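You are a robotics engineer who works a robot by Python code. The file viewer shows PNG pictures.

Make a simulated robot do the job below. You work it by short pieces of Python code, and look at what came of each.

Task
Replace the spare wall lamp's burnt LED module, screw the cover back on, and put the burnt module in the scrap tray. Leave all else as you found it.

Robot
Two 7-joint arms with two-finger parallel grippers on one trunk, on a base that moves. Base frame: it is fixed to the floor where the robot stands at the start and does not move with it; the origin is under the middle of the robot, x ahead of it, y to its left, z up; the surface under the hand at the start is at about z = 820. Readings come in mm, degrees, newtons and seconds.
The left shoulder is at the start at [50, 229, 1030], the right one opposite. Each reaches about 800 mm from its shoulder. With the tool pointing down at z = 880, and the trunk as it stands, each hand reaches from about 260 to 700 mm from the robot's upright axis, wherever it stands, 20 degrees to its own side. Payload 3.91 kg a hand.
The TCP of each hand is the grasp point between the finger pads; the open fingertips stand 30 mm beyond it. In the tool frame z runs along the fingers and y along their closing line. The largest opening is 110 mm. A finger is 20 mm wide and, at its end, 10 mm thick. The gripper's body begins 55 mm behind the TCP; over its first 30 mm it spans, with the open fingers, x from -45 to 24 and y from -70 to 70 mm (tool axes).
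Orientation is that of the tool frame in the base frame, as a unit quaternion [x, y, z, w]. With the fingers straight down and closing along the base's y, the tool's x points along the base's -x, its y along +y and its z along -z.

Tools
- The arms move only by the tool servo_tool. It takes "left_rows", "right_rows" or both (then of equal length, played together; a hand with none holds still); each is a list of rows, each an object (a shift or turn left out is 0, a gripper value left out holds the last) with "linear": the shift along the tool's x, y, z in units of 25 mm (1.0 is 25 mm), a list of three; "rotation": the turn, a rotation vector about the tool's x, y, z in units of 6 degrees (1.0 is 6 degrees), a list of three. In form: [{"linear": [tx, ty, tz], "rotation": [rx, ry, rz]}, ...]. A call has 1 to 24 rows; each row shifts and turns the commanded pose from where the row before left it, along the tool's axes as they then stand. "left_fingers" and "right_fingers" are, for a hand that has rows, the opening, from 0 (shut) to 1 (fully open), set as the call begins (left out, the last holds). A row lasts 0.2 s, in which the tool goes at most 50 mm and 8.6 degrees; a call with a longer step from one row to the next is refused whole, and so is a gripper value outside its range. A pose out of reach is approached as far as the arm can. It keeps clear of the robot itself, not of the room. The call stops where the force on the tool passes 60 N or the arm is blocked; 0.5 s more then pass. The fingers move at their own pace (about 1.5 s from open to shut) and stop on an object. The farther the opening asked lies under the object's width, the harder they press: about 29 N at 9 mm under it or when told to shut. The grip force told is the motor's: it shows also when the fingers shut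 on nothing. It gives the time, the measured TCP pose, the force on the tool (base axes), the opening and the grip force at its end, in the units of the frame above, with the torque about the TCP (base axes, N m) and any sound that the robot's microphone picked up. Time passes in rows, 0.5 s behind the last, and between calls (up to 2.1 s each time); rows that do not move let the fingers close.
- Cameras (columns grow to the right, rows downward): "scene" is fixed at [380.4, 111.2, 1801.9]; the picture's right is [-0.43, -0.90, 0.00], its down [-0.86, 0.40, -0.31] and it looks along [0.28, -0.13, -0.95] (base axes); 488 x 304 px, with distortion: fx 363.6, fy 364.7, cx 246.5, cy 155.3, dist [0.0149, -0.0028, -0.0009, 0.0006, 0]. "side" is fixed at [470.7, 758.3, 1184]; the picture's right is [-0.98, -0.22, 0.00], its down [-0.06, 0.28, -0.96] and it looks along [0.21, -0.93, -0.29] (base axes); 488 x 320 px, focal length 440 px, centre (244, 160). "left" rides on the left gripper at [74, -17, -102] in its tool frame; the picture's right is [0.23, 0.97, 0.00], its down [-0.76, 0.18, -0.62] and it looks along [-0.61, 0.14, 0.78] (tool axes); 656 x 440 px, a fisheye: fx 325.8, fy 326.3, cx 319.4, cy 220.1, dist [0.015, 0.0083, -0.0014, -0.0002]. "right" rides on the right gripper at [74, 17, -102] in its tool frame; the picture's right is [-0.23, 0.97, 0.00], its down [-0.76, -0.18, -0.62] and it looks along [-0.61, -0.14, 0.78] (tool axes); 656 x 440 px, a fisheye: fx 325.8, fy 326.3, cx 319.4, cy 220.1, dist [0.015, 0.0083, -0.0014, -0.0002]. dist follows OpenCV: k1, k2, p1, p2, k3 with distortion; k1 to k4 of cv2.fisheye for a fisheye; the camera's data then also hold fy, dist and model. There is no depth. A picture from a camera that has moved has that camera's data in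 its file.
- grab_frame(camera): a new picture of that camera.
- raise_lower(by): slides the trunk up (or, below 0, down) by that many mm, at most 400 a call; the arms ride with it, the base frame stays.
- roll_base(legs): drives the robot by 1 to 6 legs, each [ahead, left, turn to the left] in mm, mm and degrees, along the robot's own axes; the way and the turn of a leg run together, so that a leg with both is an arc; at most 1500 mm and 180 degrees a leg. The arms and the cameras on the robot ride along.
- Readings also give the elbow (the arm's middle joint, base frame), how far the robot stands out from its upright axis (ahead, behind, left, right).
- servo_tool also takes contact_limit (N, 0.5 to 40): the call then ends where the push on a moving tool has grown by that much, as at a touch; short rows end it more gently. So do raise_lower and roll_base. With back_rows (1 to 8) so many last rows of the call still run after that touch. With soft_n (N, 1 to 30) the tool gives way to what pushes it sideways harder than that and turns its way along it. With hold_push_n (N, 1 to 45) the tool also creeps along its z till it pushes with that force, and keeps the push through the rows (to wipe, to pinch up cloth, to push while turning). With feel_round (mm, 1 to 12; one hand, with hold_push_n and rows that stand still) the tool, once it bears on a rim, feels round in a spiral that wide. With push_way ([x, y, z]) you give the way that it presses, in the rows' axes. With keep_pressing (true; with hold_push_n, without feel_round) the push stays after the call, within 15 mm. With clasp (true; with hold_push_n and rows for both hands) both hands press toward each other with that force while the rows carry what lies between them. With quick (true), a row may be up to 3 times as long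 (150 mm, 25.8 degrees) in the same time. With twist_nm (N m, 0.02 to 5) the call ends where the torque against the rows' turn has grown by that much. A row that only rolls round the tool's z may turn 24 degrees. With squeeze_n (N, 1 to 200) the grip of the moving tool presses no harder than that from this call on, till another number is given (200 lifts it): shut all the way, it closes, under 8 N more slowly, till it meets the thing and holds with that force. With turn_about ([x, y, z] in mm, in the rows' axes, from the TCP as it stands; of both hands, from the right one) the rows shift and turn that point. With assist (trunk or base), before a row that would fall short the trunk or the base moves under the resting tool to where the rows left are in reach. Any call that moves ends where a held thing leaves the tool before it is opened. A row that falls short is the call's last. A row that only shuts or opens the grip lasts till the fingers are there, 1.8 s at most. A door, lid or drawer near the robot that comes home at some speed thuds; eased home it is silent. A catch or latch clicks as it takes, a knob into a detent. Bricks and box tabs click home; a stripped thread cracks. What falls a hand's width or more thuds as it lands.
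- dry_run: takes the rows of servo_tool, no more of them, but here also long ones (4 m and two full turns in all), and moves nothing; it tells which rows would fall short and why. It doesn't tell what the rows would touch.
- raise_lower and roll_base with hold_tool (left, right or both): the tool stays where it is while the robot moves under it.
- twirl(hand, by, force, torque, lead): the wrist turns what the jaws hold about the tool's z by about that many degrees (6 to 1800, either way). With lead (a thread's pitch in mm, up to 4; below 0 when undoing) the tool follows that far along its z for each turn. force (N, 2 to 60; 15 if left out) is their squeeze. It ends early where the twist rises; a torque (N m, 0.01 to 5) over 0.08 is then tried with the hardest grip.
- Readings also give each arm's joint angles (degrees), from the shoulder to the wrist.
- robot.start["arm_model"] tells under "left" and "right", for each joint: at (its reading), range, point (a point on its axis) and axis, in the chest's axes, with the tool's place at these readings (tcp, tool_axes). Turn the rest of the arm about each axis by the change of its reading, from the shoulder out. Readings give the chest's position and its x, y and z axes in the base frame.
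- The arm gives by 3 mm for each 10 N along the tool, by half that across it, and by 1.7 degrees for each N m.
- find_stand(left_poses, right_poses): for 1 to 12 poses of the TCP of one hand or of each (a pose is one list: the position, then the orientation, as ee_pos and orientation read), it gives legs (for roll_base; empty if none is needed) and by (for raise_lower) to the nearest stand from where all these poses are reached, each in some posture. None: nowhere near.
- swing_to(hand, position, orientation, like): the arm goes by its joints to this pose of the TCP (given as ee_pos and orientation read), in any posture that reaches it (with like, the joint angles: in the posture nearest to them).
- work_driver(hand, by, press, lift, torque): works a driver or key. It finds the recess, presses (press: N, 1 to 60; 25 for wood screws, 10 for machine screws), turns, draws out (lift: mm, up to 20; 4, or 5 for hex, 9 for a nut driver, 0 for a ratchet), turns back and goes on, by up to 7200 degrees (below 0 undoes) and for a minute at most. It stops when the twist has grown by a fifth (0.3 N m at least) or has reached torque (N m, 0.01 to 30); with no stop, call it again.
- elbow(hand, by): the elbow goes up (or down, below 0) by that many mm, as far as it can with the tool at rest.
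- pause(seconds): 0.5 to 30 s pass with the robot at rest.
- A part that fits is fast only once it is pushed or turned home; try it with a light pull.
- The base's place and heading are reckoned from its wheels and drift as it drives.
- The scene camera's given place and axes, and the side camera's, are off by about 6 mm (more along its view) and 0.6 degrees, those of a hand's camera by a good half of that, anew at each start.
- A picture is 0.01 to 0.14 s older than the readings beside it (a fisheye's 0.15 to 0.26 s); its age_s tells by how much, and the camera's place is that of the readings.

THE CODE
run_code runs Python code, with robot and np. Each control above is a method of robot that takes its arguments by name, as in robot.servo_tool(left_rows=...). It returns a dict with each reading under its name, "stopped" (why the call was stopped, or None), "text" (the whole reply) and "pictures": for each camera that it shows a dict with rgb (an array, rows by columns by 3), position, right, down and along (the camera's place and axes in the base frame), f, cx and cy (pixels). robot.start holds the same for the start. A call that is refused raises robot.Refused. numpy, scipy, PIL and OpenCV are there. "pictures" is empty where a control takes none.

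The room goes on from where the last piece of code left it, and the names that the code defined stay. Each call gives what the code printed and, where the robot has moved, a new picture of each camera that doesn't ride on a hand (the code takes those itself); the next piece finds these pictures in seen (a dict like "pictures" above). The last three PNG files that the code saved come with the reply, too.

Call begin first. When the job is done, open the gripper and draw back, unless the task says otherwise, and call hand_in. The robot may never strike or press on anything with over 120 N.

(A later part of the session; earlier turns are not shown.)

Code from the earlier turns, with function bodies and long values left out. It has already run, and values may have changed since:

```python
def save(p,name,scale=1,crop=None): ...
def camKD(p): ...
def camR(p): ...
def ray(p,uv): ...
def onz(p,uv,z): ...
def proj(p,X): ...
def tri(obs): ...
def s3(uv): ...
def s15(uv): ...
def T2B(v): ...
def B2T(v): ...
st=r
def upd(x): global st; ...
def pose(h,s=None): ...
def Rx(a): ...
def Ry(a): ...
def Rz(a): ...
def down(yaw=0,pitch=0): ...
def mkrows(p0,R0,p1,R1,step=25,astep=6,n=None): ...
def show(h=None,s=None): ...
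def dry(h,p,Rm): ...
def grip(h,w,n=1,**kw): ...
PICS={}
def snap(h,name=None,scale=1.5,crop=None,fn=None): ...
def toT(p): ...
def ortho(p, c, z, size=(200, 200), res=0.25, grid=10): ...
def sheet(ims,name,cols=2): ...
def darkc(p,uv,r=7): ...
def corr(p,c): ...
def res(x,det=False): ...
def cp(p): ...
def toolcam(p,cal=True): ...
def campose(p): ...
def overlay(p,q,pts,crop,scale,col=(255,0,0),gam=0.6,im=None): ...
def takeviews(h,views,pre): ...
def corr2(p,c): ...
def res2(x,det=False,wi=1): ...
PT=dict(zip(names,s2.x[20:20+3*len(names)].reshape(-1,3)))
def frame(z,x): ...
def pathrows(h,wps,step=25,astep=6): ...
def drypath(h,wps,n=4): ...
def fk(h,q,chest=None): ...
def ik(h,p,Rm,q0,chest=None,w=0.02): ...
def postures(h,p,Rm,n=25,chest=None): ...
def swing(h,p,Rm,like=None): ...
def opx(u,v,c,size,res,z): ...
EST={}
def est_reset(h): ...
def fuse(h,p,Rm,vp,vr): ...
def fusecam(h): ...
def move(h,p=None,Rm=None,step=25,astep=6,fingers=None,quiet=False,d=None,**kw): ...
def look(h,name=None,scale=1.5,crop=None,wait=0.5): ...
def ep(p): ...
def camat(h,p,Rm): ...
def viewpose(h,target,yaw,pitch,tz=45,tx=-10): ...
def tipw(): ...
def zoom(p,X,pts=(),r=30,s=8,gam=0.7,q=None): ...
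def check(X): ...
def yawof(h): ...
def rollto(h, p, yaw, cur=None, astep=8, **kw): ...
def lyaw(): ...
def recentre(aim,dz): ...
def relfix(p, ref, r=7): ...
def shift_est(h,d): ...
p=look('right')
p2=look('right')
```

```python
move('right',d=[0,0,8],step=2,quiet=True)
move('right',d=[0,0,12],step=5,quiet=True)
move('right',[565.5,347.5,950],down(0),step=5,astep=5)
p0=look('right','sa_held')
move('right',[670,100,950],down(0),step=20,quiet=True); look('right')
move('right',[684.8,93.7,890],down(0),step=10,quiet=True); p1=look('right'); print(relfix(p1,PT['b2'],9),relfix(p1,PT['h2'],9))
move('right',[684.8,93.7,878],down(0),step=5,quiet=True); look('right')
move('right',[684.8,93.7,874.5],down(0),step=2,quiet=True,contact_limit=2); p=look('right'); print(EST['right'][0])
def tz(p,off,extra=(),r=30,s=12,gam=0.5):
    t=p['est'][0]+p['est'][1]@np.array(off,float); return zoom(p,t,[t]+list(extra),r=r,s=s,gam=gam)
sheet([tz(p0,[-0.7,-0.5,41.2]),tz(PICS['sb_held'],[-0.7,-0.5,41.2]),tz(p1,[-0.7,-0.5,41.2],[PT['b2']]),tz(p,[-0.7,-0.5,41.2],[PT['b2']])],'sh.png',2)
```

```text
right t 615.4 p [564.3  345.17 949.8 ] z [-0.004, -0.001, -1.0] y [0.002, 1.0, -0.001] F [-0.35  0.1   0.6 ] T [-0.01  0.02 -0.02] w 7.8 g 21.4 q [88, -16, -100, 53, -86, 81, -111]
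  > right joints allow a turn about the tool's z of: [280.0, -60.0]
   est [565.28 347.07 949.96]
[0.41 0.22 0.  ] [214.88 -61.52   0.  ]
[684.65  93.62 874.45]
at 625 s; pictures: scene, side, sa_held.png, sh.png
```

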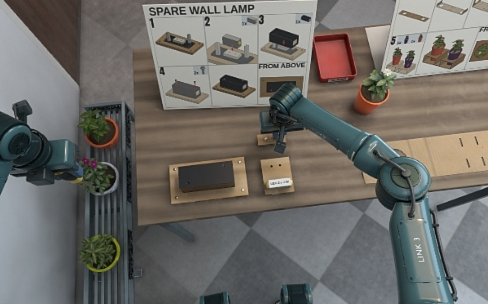

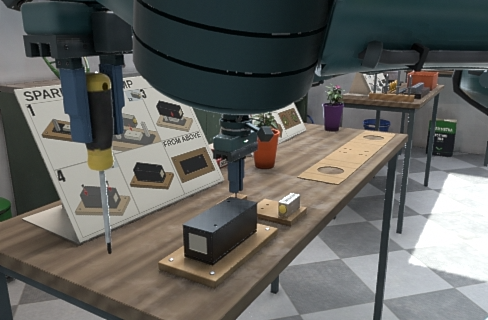

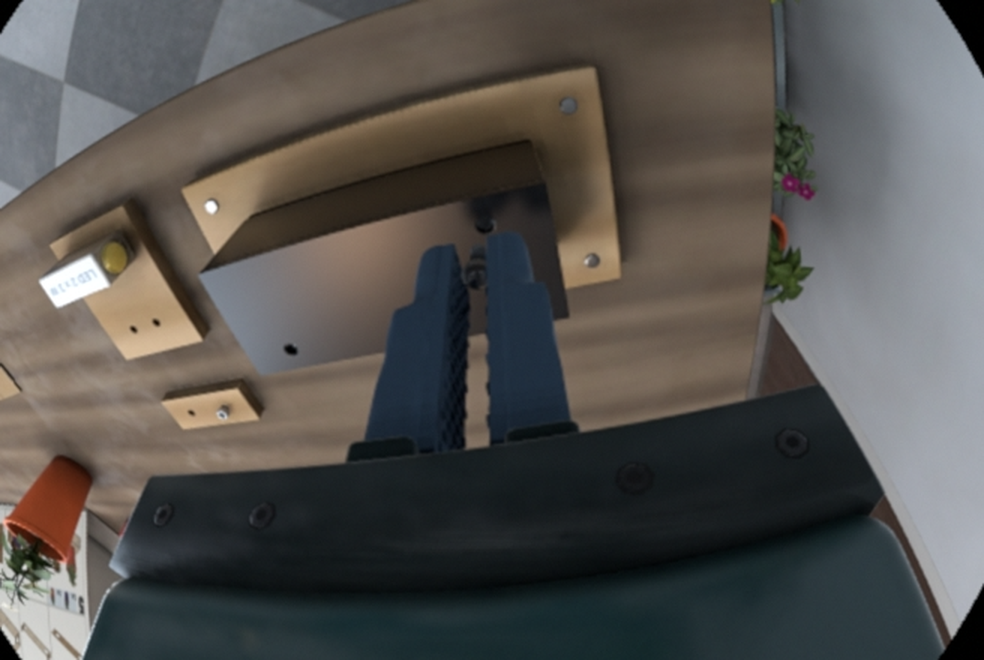

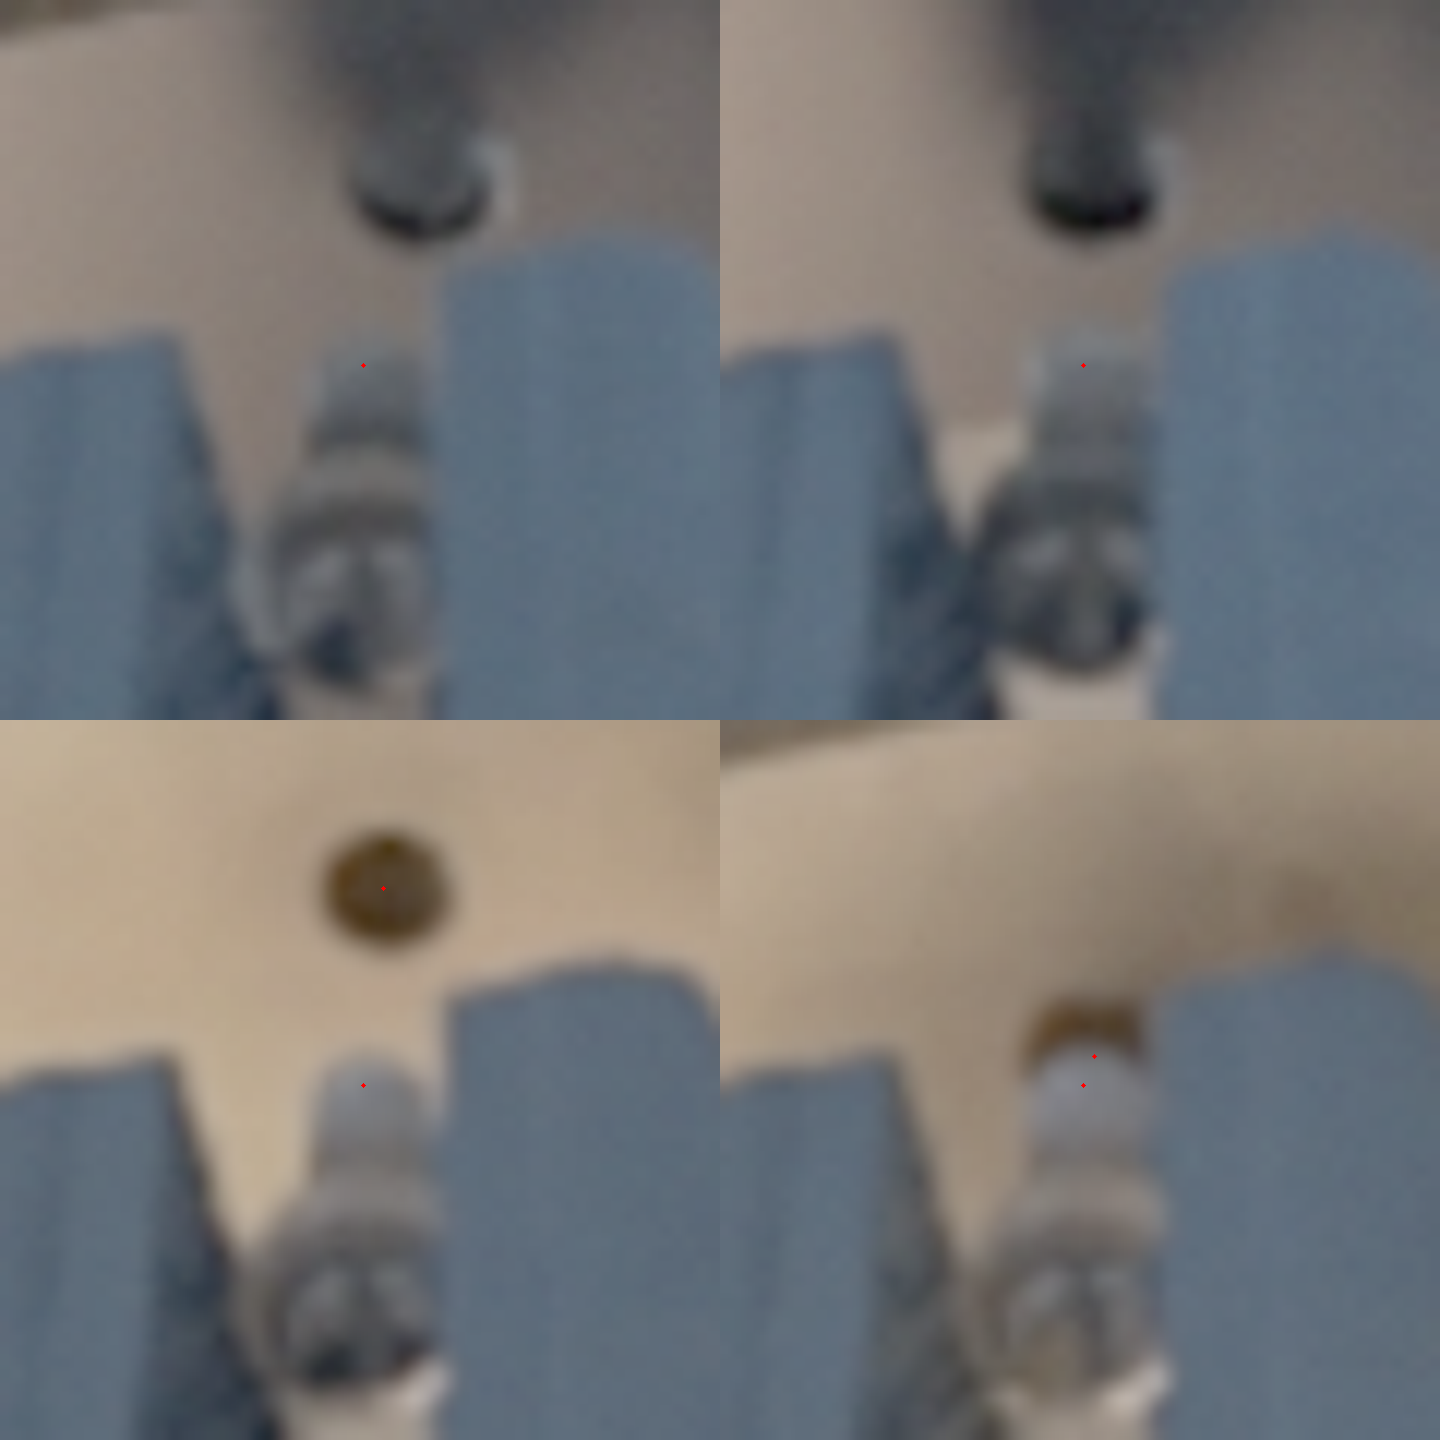

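```python
move('right',d=[0,0,-14],step=0.6,contact_limit=2)
p=look('right'); print(EST['right'][0],st['right_mean force'])
sheet([tz(p,[-0.7,-0.5,36],[PT['b2']])],'sh.png',1)
```

```text
right t 627.6 p [686.52  93.37 868.1 ] z [0.006, -0.001, -1.0] y [0.004, 1.0, -0.001] F [ 0.22 -0.03 -0.6 ] T [0. 0. 0.] w 7.8 g 21.8 q [80, 12, -102, 51, -89, 73, -140]
STOPPED stopped in row 13 (right hand): the force on the tool changed by as much as was asked; the commanded pose now lies on the row's line, as far along as the tool got
  > right joints allow a turn about the tool's z of: [310.0, -30.0]
  > stopped in row 13 (right hand): the force on the tool changed by as much as was asked; the commanded pose now lies on the row's line, as far along as the tool got
   est [686.52  93.37 868.1 ]
[686.13  93.86 867.61] [0.14, -0.01, -0.04]
at 628 s; pictures: scene, side, sh.png
```

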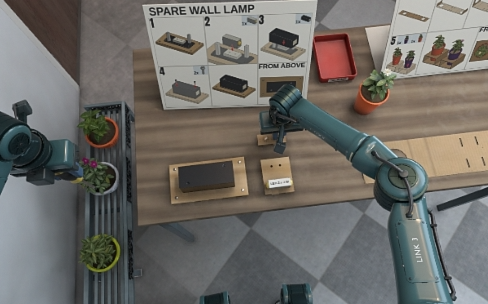

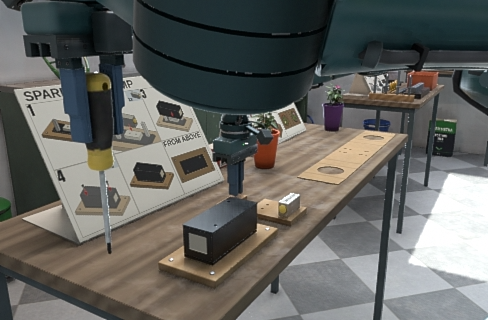

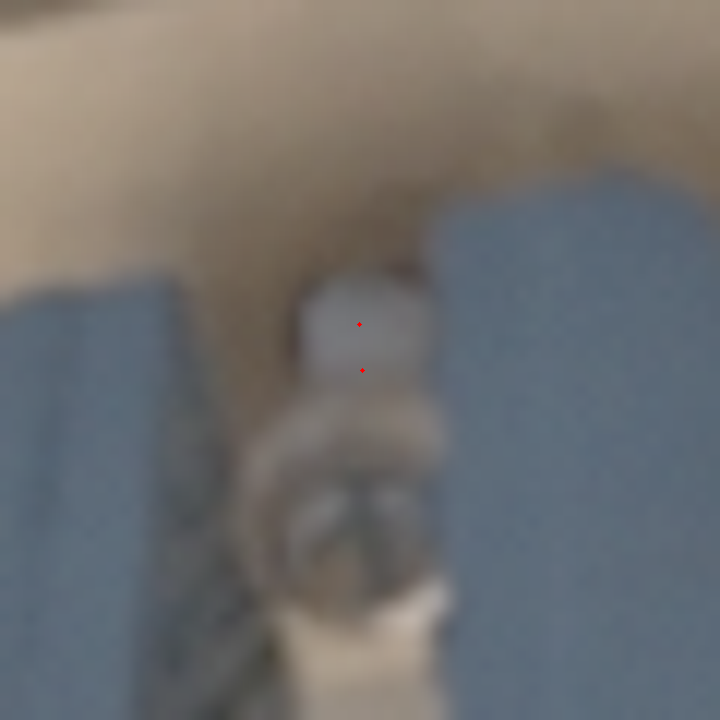

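```python
move('right',d=[0,0,-8],step=0.6,contact_limit=3)
p=look('right'); print(EST['right'][0],st['right_mean force'])
sheet([tz(p,[-0.7,-0.5,36],[PT['b2']])],'sh.png',1)
```

```text
right t 631.2 p [686.46  93.88 861.3 ] z [0.006, -0.001, -1.0] y [0.004, 1.0, -0.001] F [ 0.09 -0.6   1.5 ] T [-0.01  0.02 -0.02] w 7.8 g 20.9 q [80, 12, -102, 50, -89, 73, -140]
  > right joints allow a turn about the tool's z of: [310.0, -30.0]
   est [686.21  93.87 860.04]
[686.35  93.81 860.14] [-0.44, 0.2, 2.44]
at 632 s; pictures: scene, side, sh.png
```

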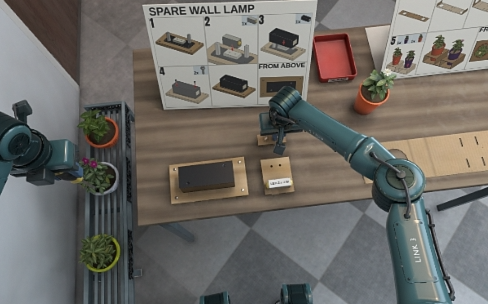

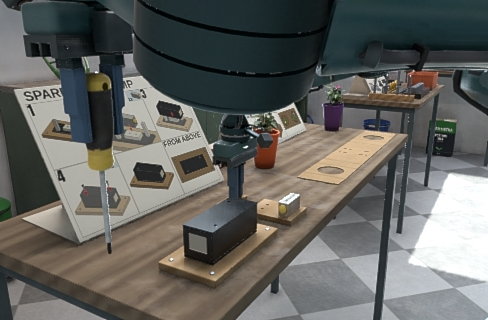

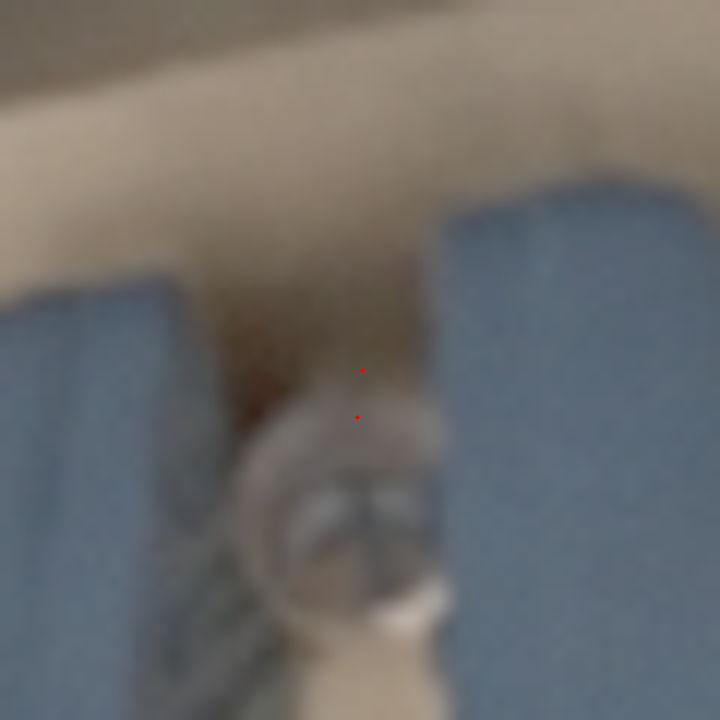

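```python
move('right',d=[0,0,0.7],quiet=True); PARK_A=EST['right'][0].copy()
grip('right',16,n=3)
move('right',d=[0,0,20],step=3,quiet=True); p0=look('right','park')
move('right',d=[0,0,70],step=15,quiet=True,fingers=1)
move('right',[590,20,1000],down(0),quiet=True); p1=look('right','free')
move('right',[590,290,990],down(0),quiet=True); p2=look('right','c0')
move('right',[584,300,990],down(-90),quiet=True,astep=8); p3=look('right','c1')
sheet([zoom(p0,PT['b2']+[0,15,4],[],r=70,s=5),ortho(ep(p1),(640,-10),820,(340,340),0.5,20)],'sh.png',2)
sheet([ortho(ep(x),(585,300),891.5,(100,180),0.2) for x in (p2,p3)],'sh2.png',1)
```

```text
right t 633.0 p [686.62  94.04 861.2 ] z [-0.004, -0.001, -1.0] y [0.002, 1.0, -0.001] F [-0.44  0.7   0.  ] T [ 0.02 -0.    0.  ] w 16.2 g 0.0 q [79, 11, -102, 49, -89, 73, -141]
  > left_mean force: [-0.02, -0.08, -0.68]
  > right_mean force: [0.12, 0.23, -0.03]
  > right joints allow a turn about the tool's z of: [310.0, -30.0]
at 645 s; pictures: scene, side, c1.png, sh.png, sh2.png
```

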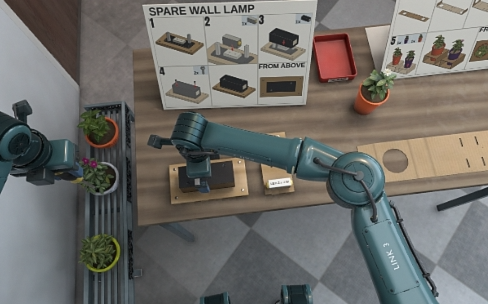

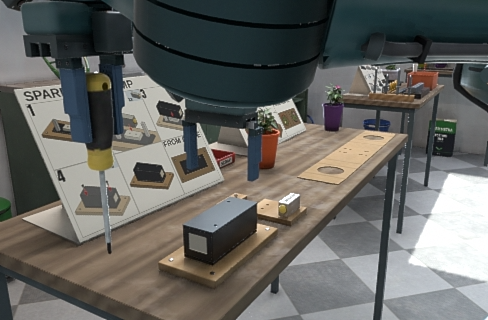

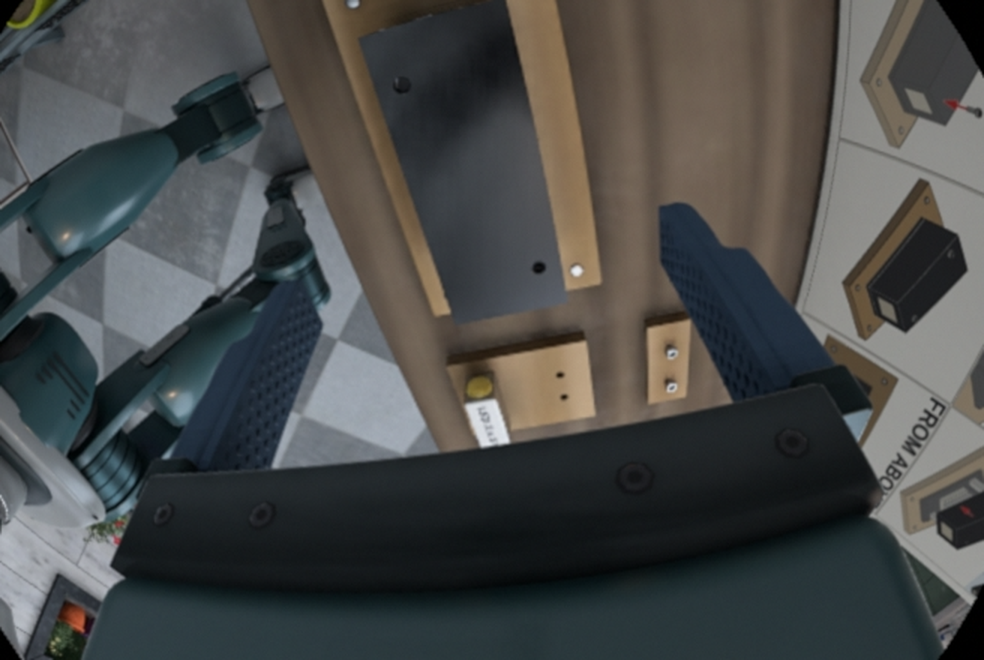

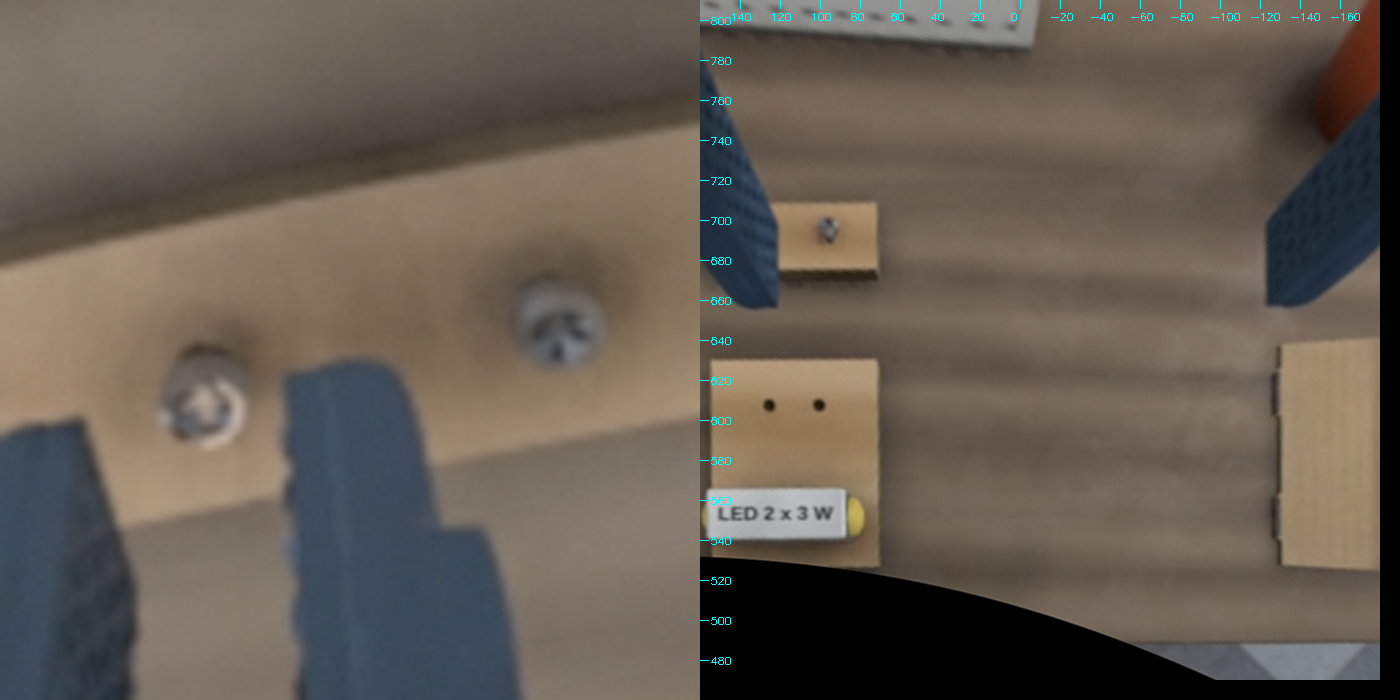

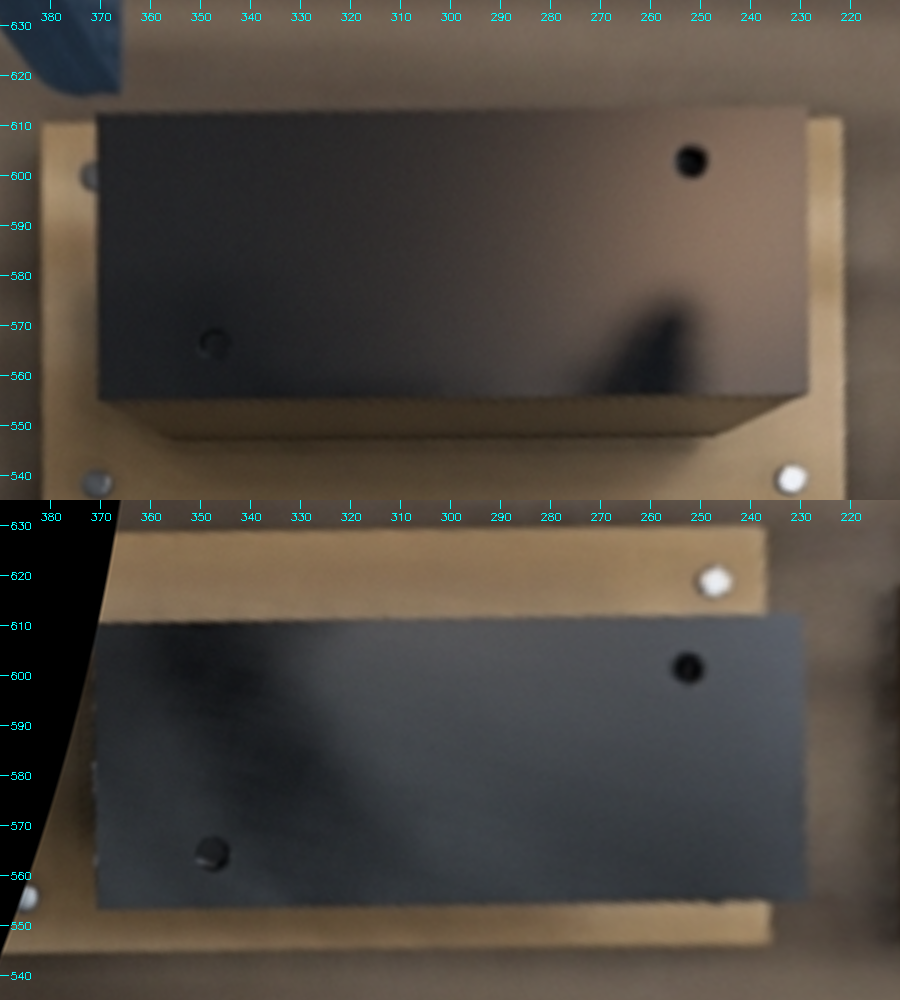

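```python
RC=down(-89.4)
move('right',[583.8,299.8,940],RC,step=10,fingers=76/110,quiet=True); look('right')
move('right',[583.8,299.8,915],RC,step=5,quiet=True,contact_limit=4); look('right')
move('right',[583.8,299.8,897],RC,step=5,contact_limit=4); p0=look('right')
grip('right',0,n=6,squeeze_n=22)
p1=look('right','cov_grip0'); COVER_GRIP=EST['right'][0].copy(); print(COVER_GRIP,st['right_mean force'])
move('right',d=[0,0,5],step=1,contact_limit=10)
p2=look('right'); print(st['right_mean force'])
sheet([p0,p1,p2],'sh.png',2)
```

```text
right t 650.1 p [584.1  298.64 899.7 ] z [0.002, -0.001, -1.0] y [1.0, 0.013, 0.002] F [ 0.54 -0.03  0.4 ] T [ 0.04  0.03 -0.05] w 75.6 g 0.1 q [83, -10, -104, 56, -89, 76, -24]
  > right joints allow a turn about the tool's z of: [190.0, -140.0]
   est [583.83 299.67 897.29]
right t 652.7 p [584.13 298.54 899.7 ] z [0.002, -0.001, -1.0] y [1.0, 0.013, 0.002] F [0.44 0.25 0.1 ] T [0.01 0.   0.03] w 57.8 g 20.0 q [83, -10, -104, 56, -89, 76, -24]
  > left_mean force: [-0.09, -0.06, -0.74]
  > right_mean force: [0.02, 0.07, 0.0]
  > right joints allow a turn about the tool's z of: [190.0, -140.0]
[583.88 299.45 897.35] [0.07, -0.09, 0.39]
right t 654.8 p [584.1 299.9 902.4] z [0.002, -0.001, -1.0] y [1.0, 0.013, 0.002] F [-1.01  0.19 -2.9 ] T [-0.03  0.04 -0.02] w 57.8 g 20.6 q [84, -10, -104, 56, -88, 76, -24]
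  > right joints allow a turn about the tool's z of: [190.0, -140.0]
   est [583.9  299.49 902.35]
[-0.01, 0.33, -2.37]
at 655 s; pictures: scene, side, cov_grip0.png, sh.png
```

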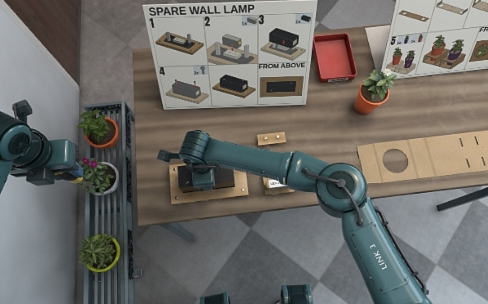

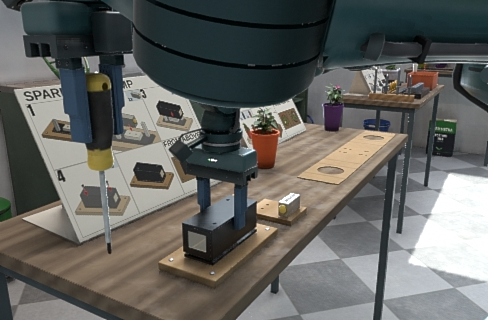

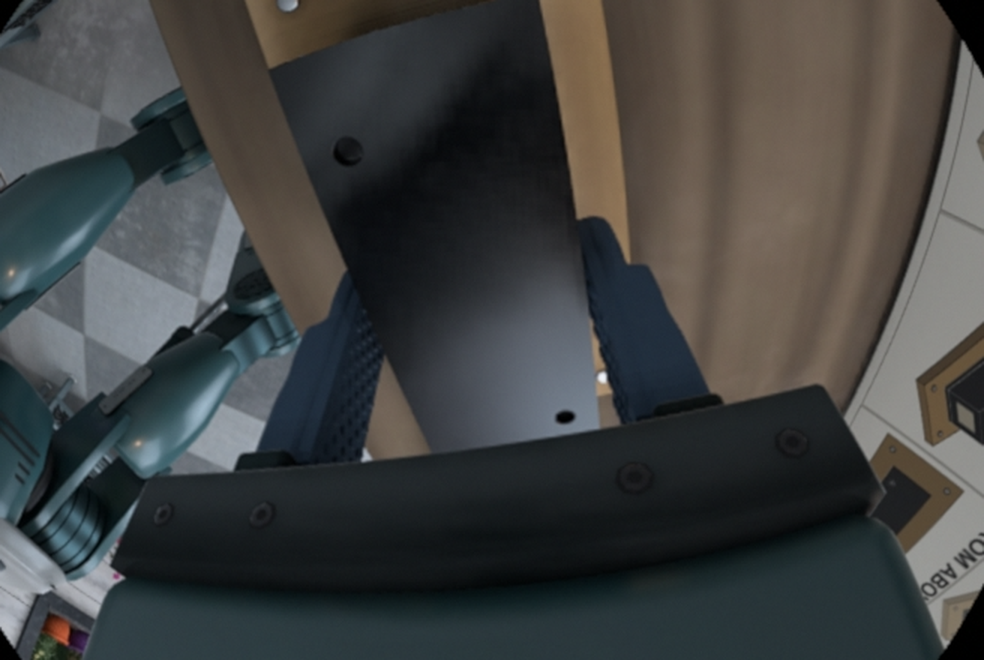

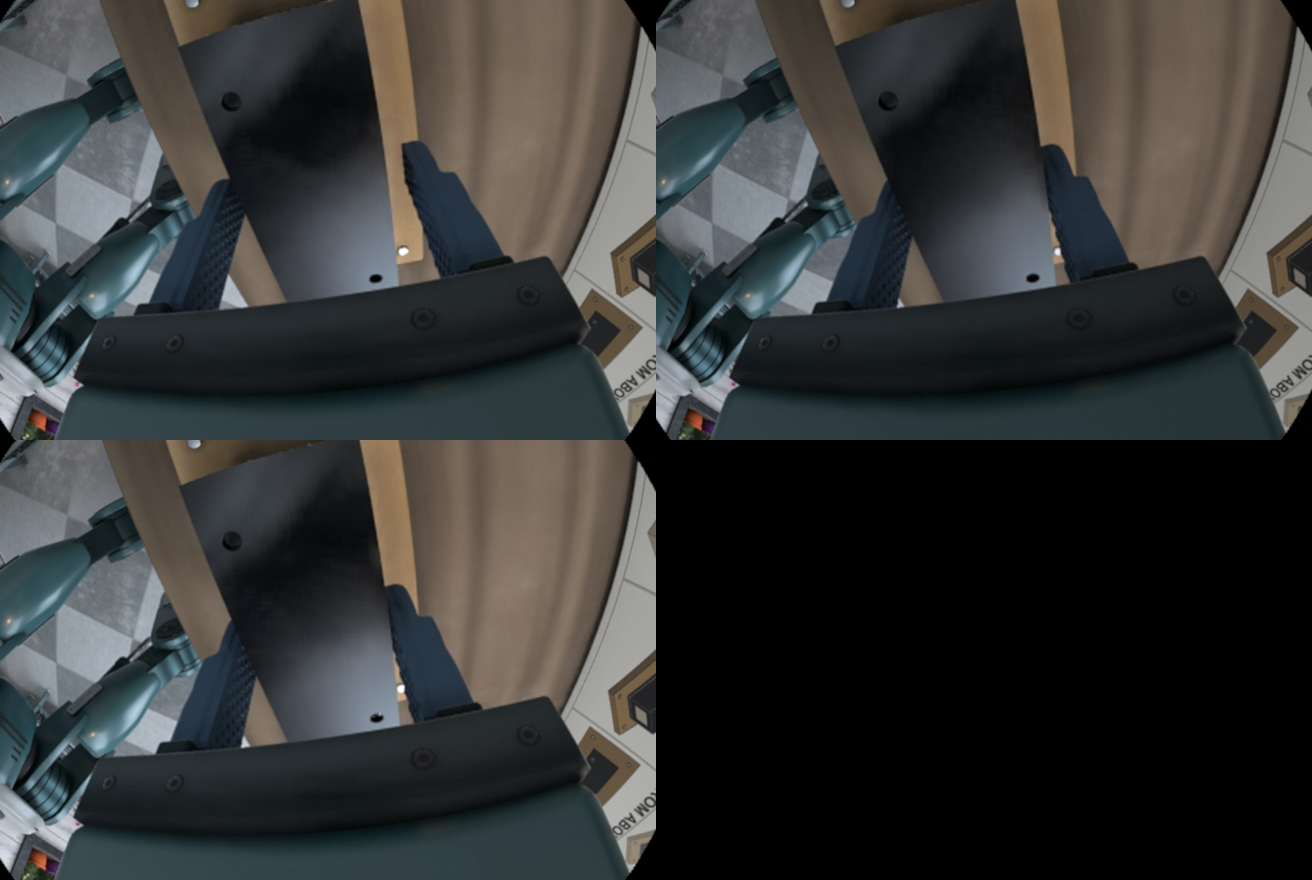

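```python
move('right',d=[0,0,30],step=4,contact_limit=6,quiet=True); look('right')
move('right',d=[0,0,45],step=5,contact_limit=6)
p=look('right','cov_up'); ps=snap('side','sd',5,(140,130,330,290))
```

```text
right t 660.0 p [583.31 299.74 976.9 ] z [0.002, -0.001, -1.0] y [1.0, 0.013, 0.002] F [ 0.32  0.63 -2.6 ] T [-0.    0.01  0.02] w 57.8 g 20.1 q [91, -8, -99, 61, -85, 82, -23]
  > right joints allow a turn about the tool's z of: [190.0, -150.0]
   est [583.63 299.51 976.87]
at 661 s; pictures: scene, side, cov_up.png, sd.png
```

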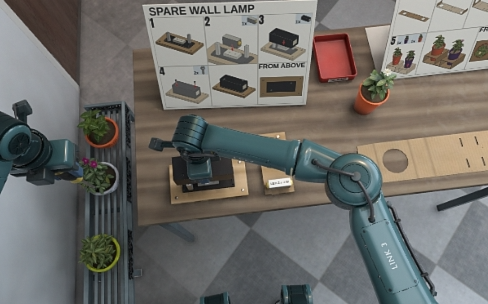

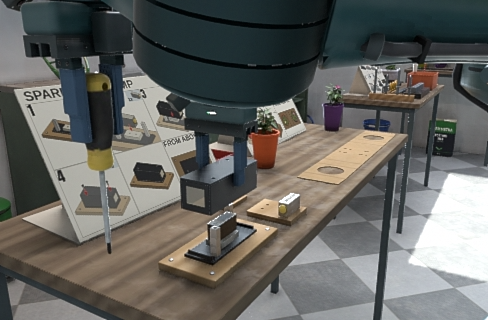

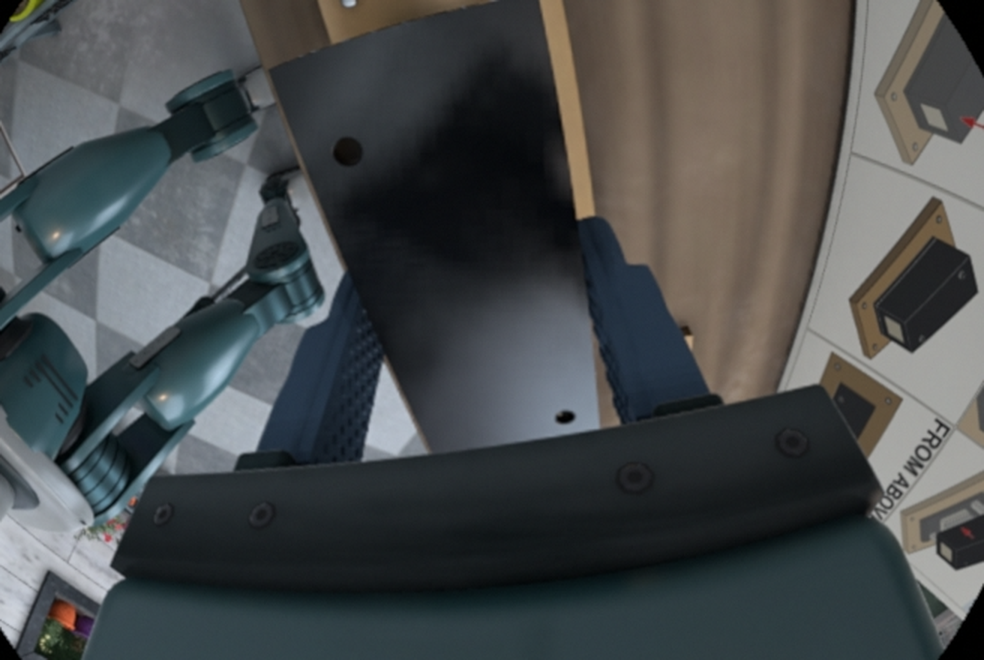

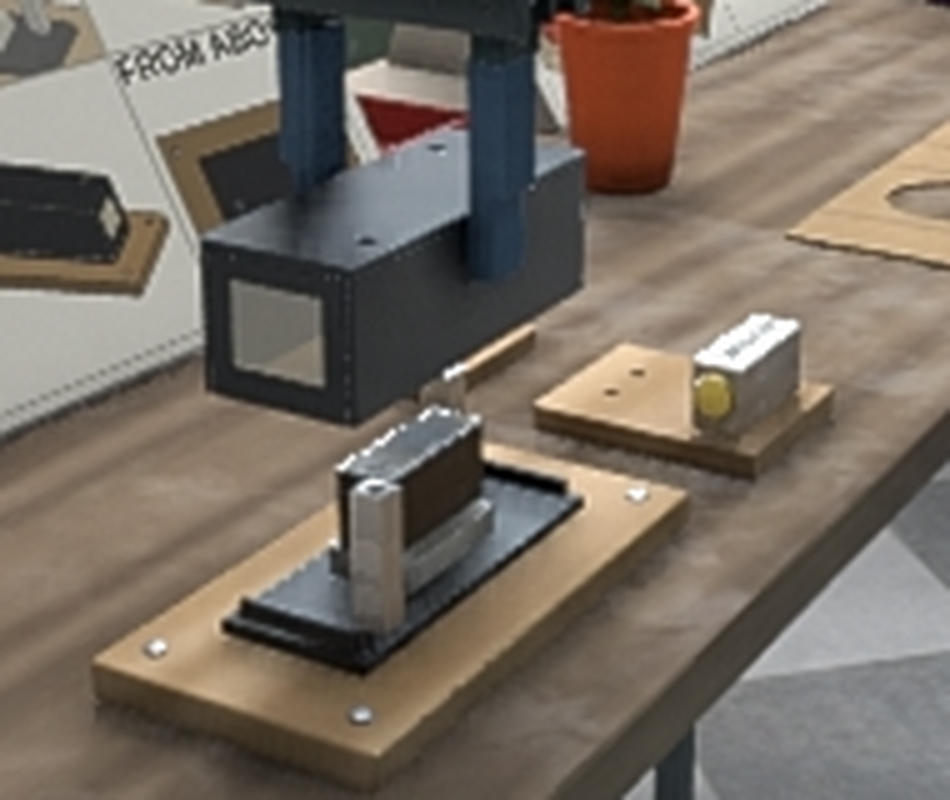

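```python
move('right',[600,-30,977],RC,step=15,quiet=True); look('right')
move('right',[600,-30,895],RC,step=8,quiet=True,contact_limit=6); look('right')
move('right',d=[0,0,-20],step=1,contact_limit=3.5)
p=look('right','cov_down'); COVER_PARK=EST['right'][0].copy(); print(COVER_PARK,st['right_mean force'])
```

```text
right t 674.8 p [598.82 -29.81 878.8 ] z [0.002, -0.001, -1.0] y [1.0, 0.015, 0.002] F [ 0.   0.  -1.6] T [ 0.02  0.02 -0.03] w 57.8 g 20.6 q [84, 42, -106, 87, -94, 70, -44]
STOPPED stopped in row 20 (right hand): the force on the tool changed by as much as was asked; the commanded pose now lies on the row's line, as far along as the tool got
  > right joints allow a turn about the tool's z of: [210.0, -120.0]
  > stopped in row 20 (right hand): the force on the tool changed by as much as was asked; the commanded pose now lies on the row's line, as far along as the tool got
   est [598.82 -29.81 878.8 ]
[599.75 -29.78 877.49] [-0.08, -0.17, -2.37]
at 675 s; pictures: scene, side, cov_down.png
```

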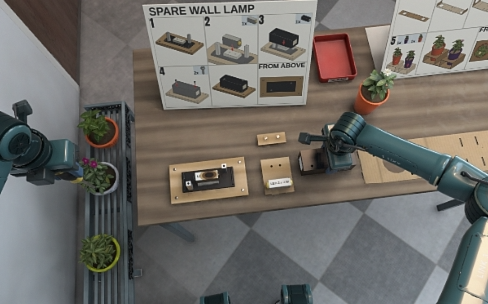

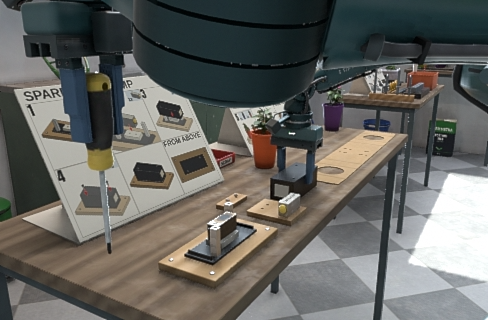

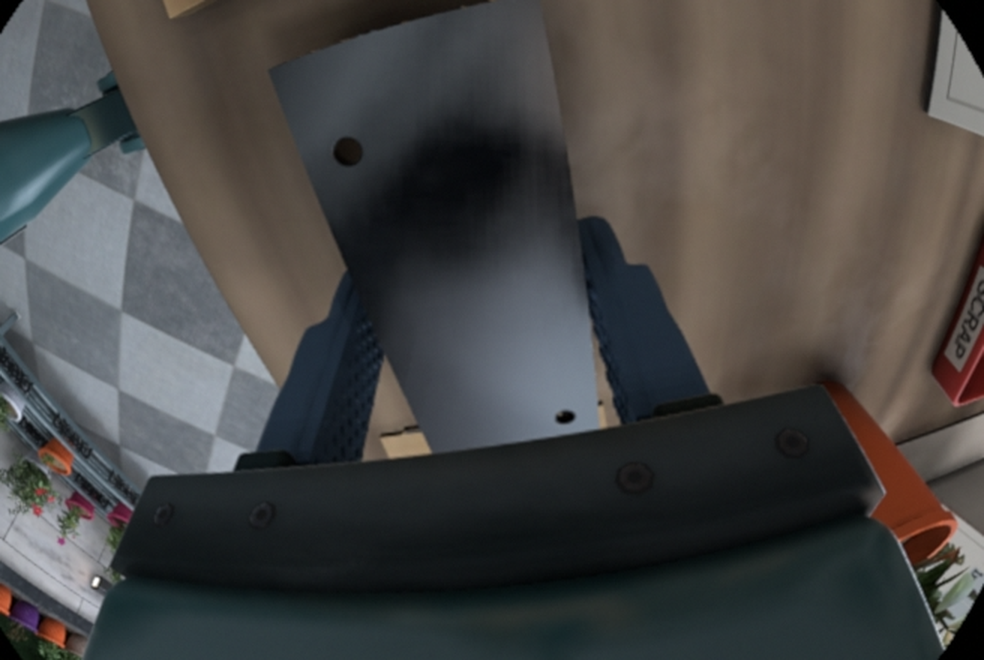

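```python
move('right',d=[0,0,-0.8],step=0.4,quiet=True); look('right'); print(st['right_mean force']); COVER_PARK=EST['right'][0].copy()
grip('right',76,n=4)
move('right',d=[0,0,80],step=10,quiet=True)
move('right',[560,100,960],RC,quiet=True,fingers=1); m0=look('right','m0')
move('right',[584,290,950],RC,quiet=True); m1=look('right','m1')
move('right',[584,290,950],down(0),quiet=True,astep=8); m2=look('right','m2')
move('right',[560,100,940],down(0),quiet=True); m3=look('right','m3')
sheet([m0,m1,m2,m3],'sh.png',2)
```

```text
[0.27, 0.67, -0.56]
right t 677.6 p [600.15 -31.58 878.7 ] z [0.0, -0.003, -1.0] y [1.0, 0.005, 0.0] F [0.7  0.13 0.1 ] T [ 0.   -0.01  0.02] w 75.5 g 0.0 q [84, 42, -106, 87, -94, 70, -44]
  > left_mean force: [0.17, -0.22, -0.98]
  > right_mean force: [0.14, -0.02, -0.12]
  > right joints allow a turn about the tool's z of: [210.0, -120.0]
at 690 s; pictures: scene, side, m2.png, m3.png, sh.png
```

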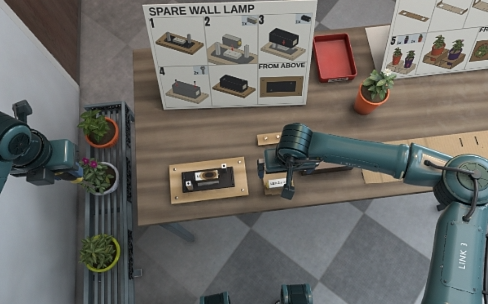

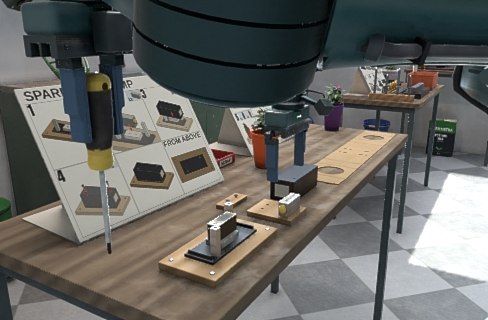

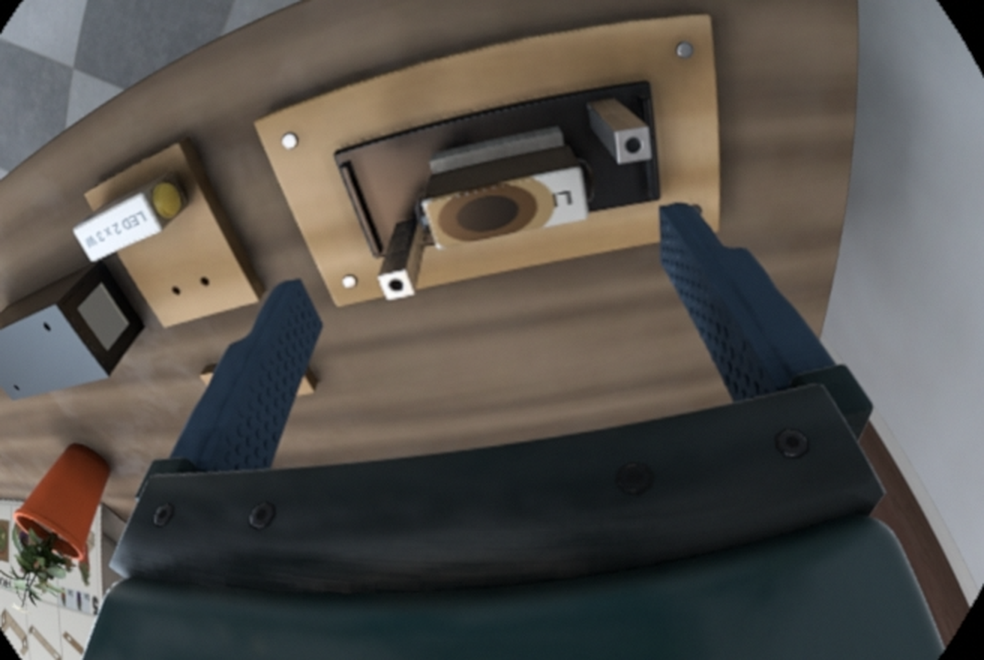

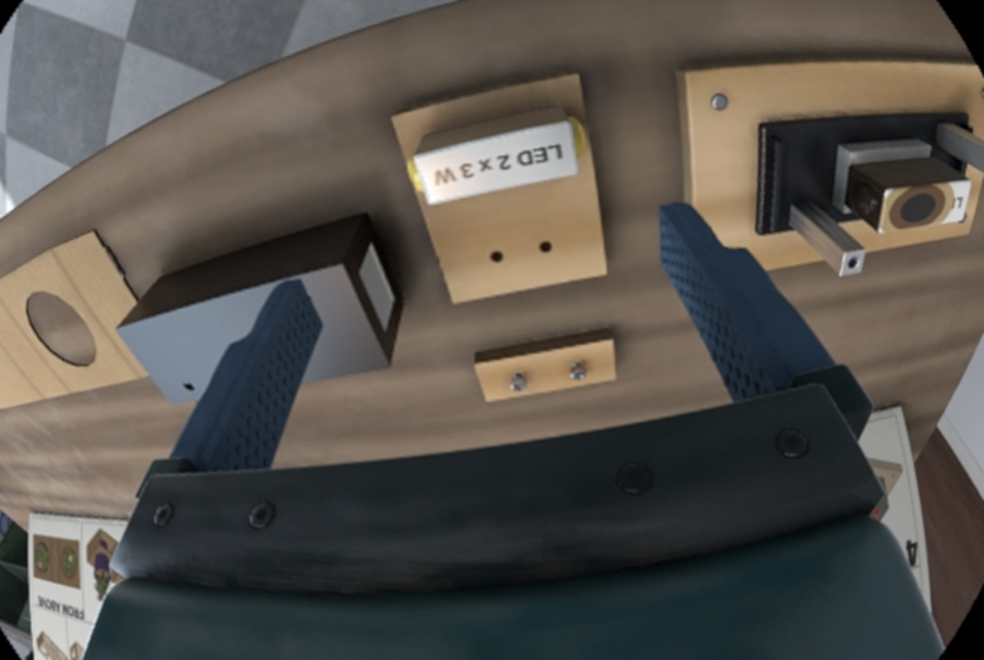

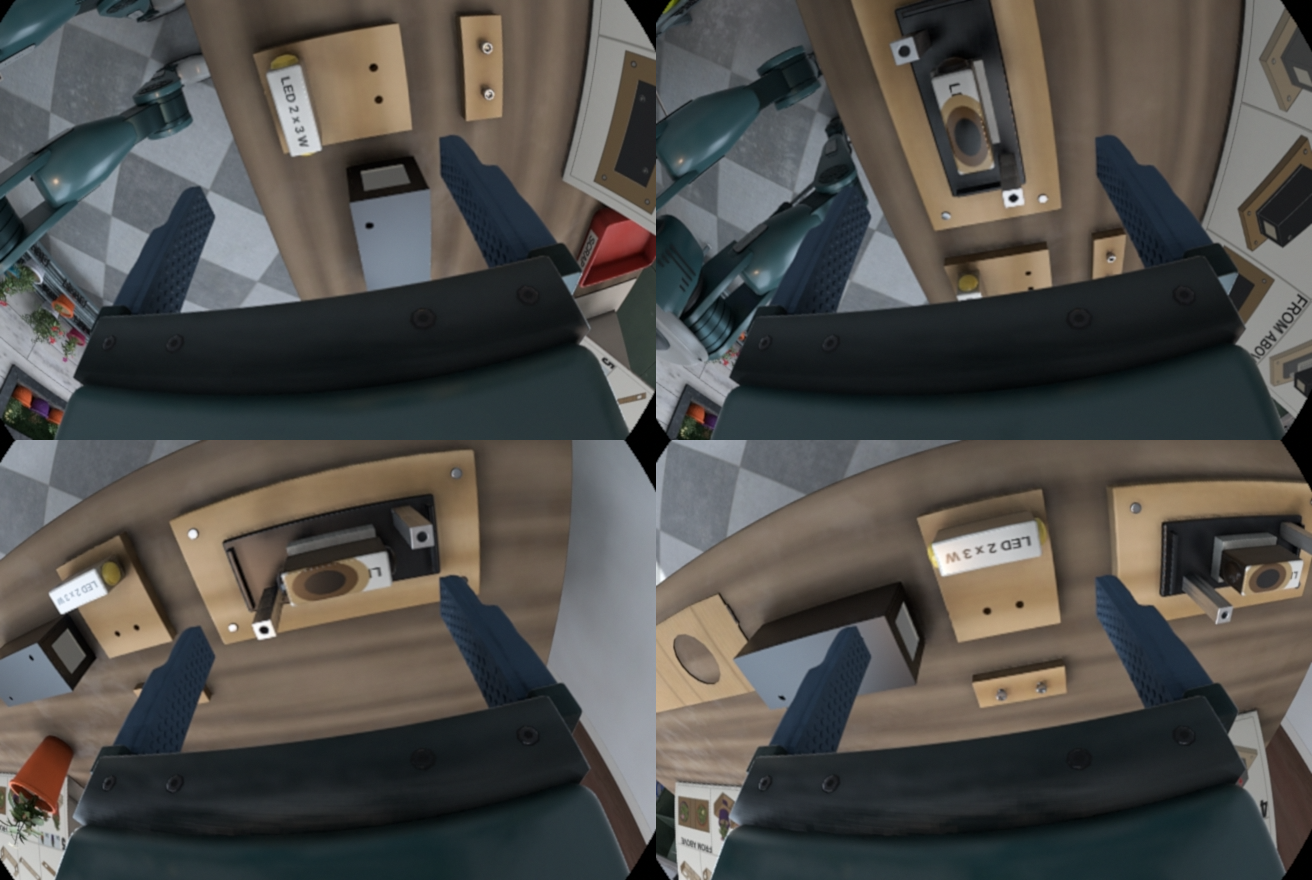

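```python
M={k:ep(PICS[k]) for k in ('m0','m1','m2','m3')}
for n,o in dict(bNR=[('m2',s15((421,200))),('m3',s15((882,190))),('m1',(304,174))],bNL=[('m2',s15((580,165))),('m3',s15((970,181))),('m1',(276,77))],
  bFL=[('m2',s15((587,219))),('m1',(316,68))],bFR=[('m2',s15((437,249))),('m3',s15((877,232))),('m1',(338,169))],
  pA=[('m2',darkc(PICS['m2'],s15((633,145)),6)),('m1',darkc(PICS['m1'],(248,50),6))],pB=[('m2',darkc(PICS['m2'],s15((396,285)),6)),('m3',darkc(PICS['m3'],s15((852,263)),4)),('m1',darkc(PICS['m1'],(357,198),5))],
  nNR=[('m3',s15((413,155))),('m0',(291,155))],nNL=[('m3',s15((571,120))),('m0',(266,72))],nFL=[('m3',s15((578,173))),('m0',(301,64))],nFR=[('m3',s15((428,205))),('m0',(322,151))]).items():
    X,e=tri([(M[k],uv) for k,uv in o]); PT[n]=X; print(n,X,np.round(e,2))
zb=np.mean([PT[k][2] for k in('bNR','bNL','bFL','bFR')]); zn=np.mean([PT[k][2] for k in('nNR','nNL','nFL','nFR')])
sheet([ortho(M['m1'],(584,300),zb,(70,120),0.17),ortho(M['m2'],(584,300),zb,(70,120),0.17),ortho(M['m0'],(548,110),zn,(70,120),0.17),ortho(M['m3'],(548,110),zn,(70,120),0.17)],'sh.png',2)
```

```text
bNR [573.73 269.81 879.61] [1.28 0.72 0.98]
bNL [573.04 329.25 880.35] [0.62 0.36 0.46]
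bFL [593.83 329.3  883.25] [0.57 0.57]
bFR [593.8  270.21 881.3 ] [1.69 1.13 0.85]
pA [565.37 346.98 891.08] [0.44 0.44]
pB [601.85 252.2  888.25] [1.33 0.71 0.93]
nNR [536.48  80.44 862.59] [0.32 0.32]
nNL [536.   138.86 863.  ] [0.72 0.72]
nFL [557.23 138.46 862.1 ] [0.75 0.75]
nFR [557.23  80.09 863.96] [0.83 0.83]
at 690 s; pictures: sh.png
```

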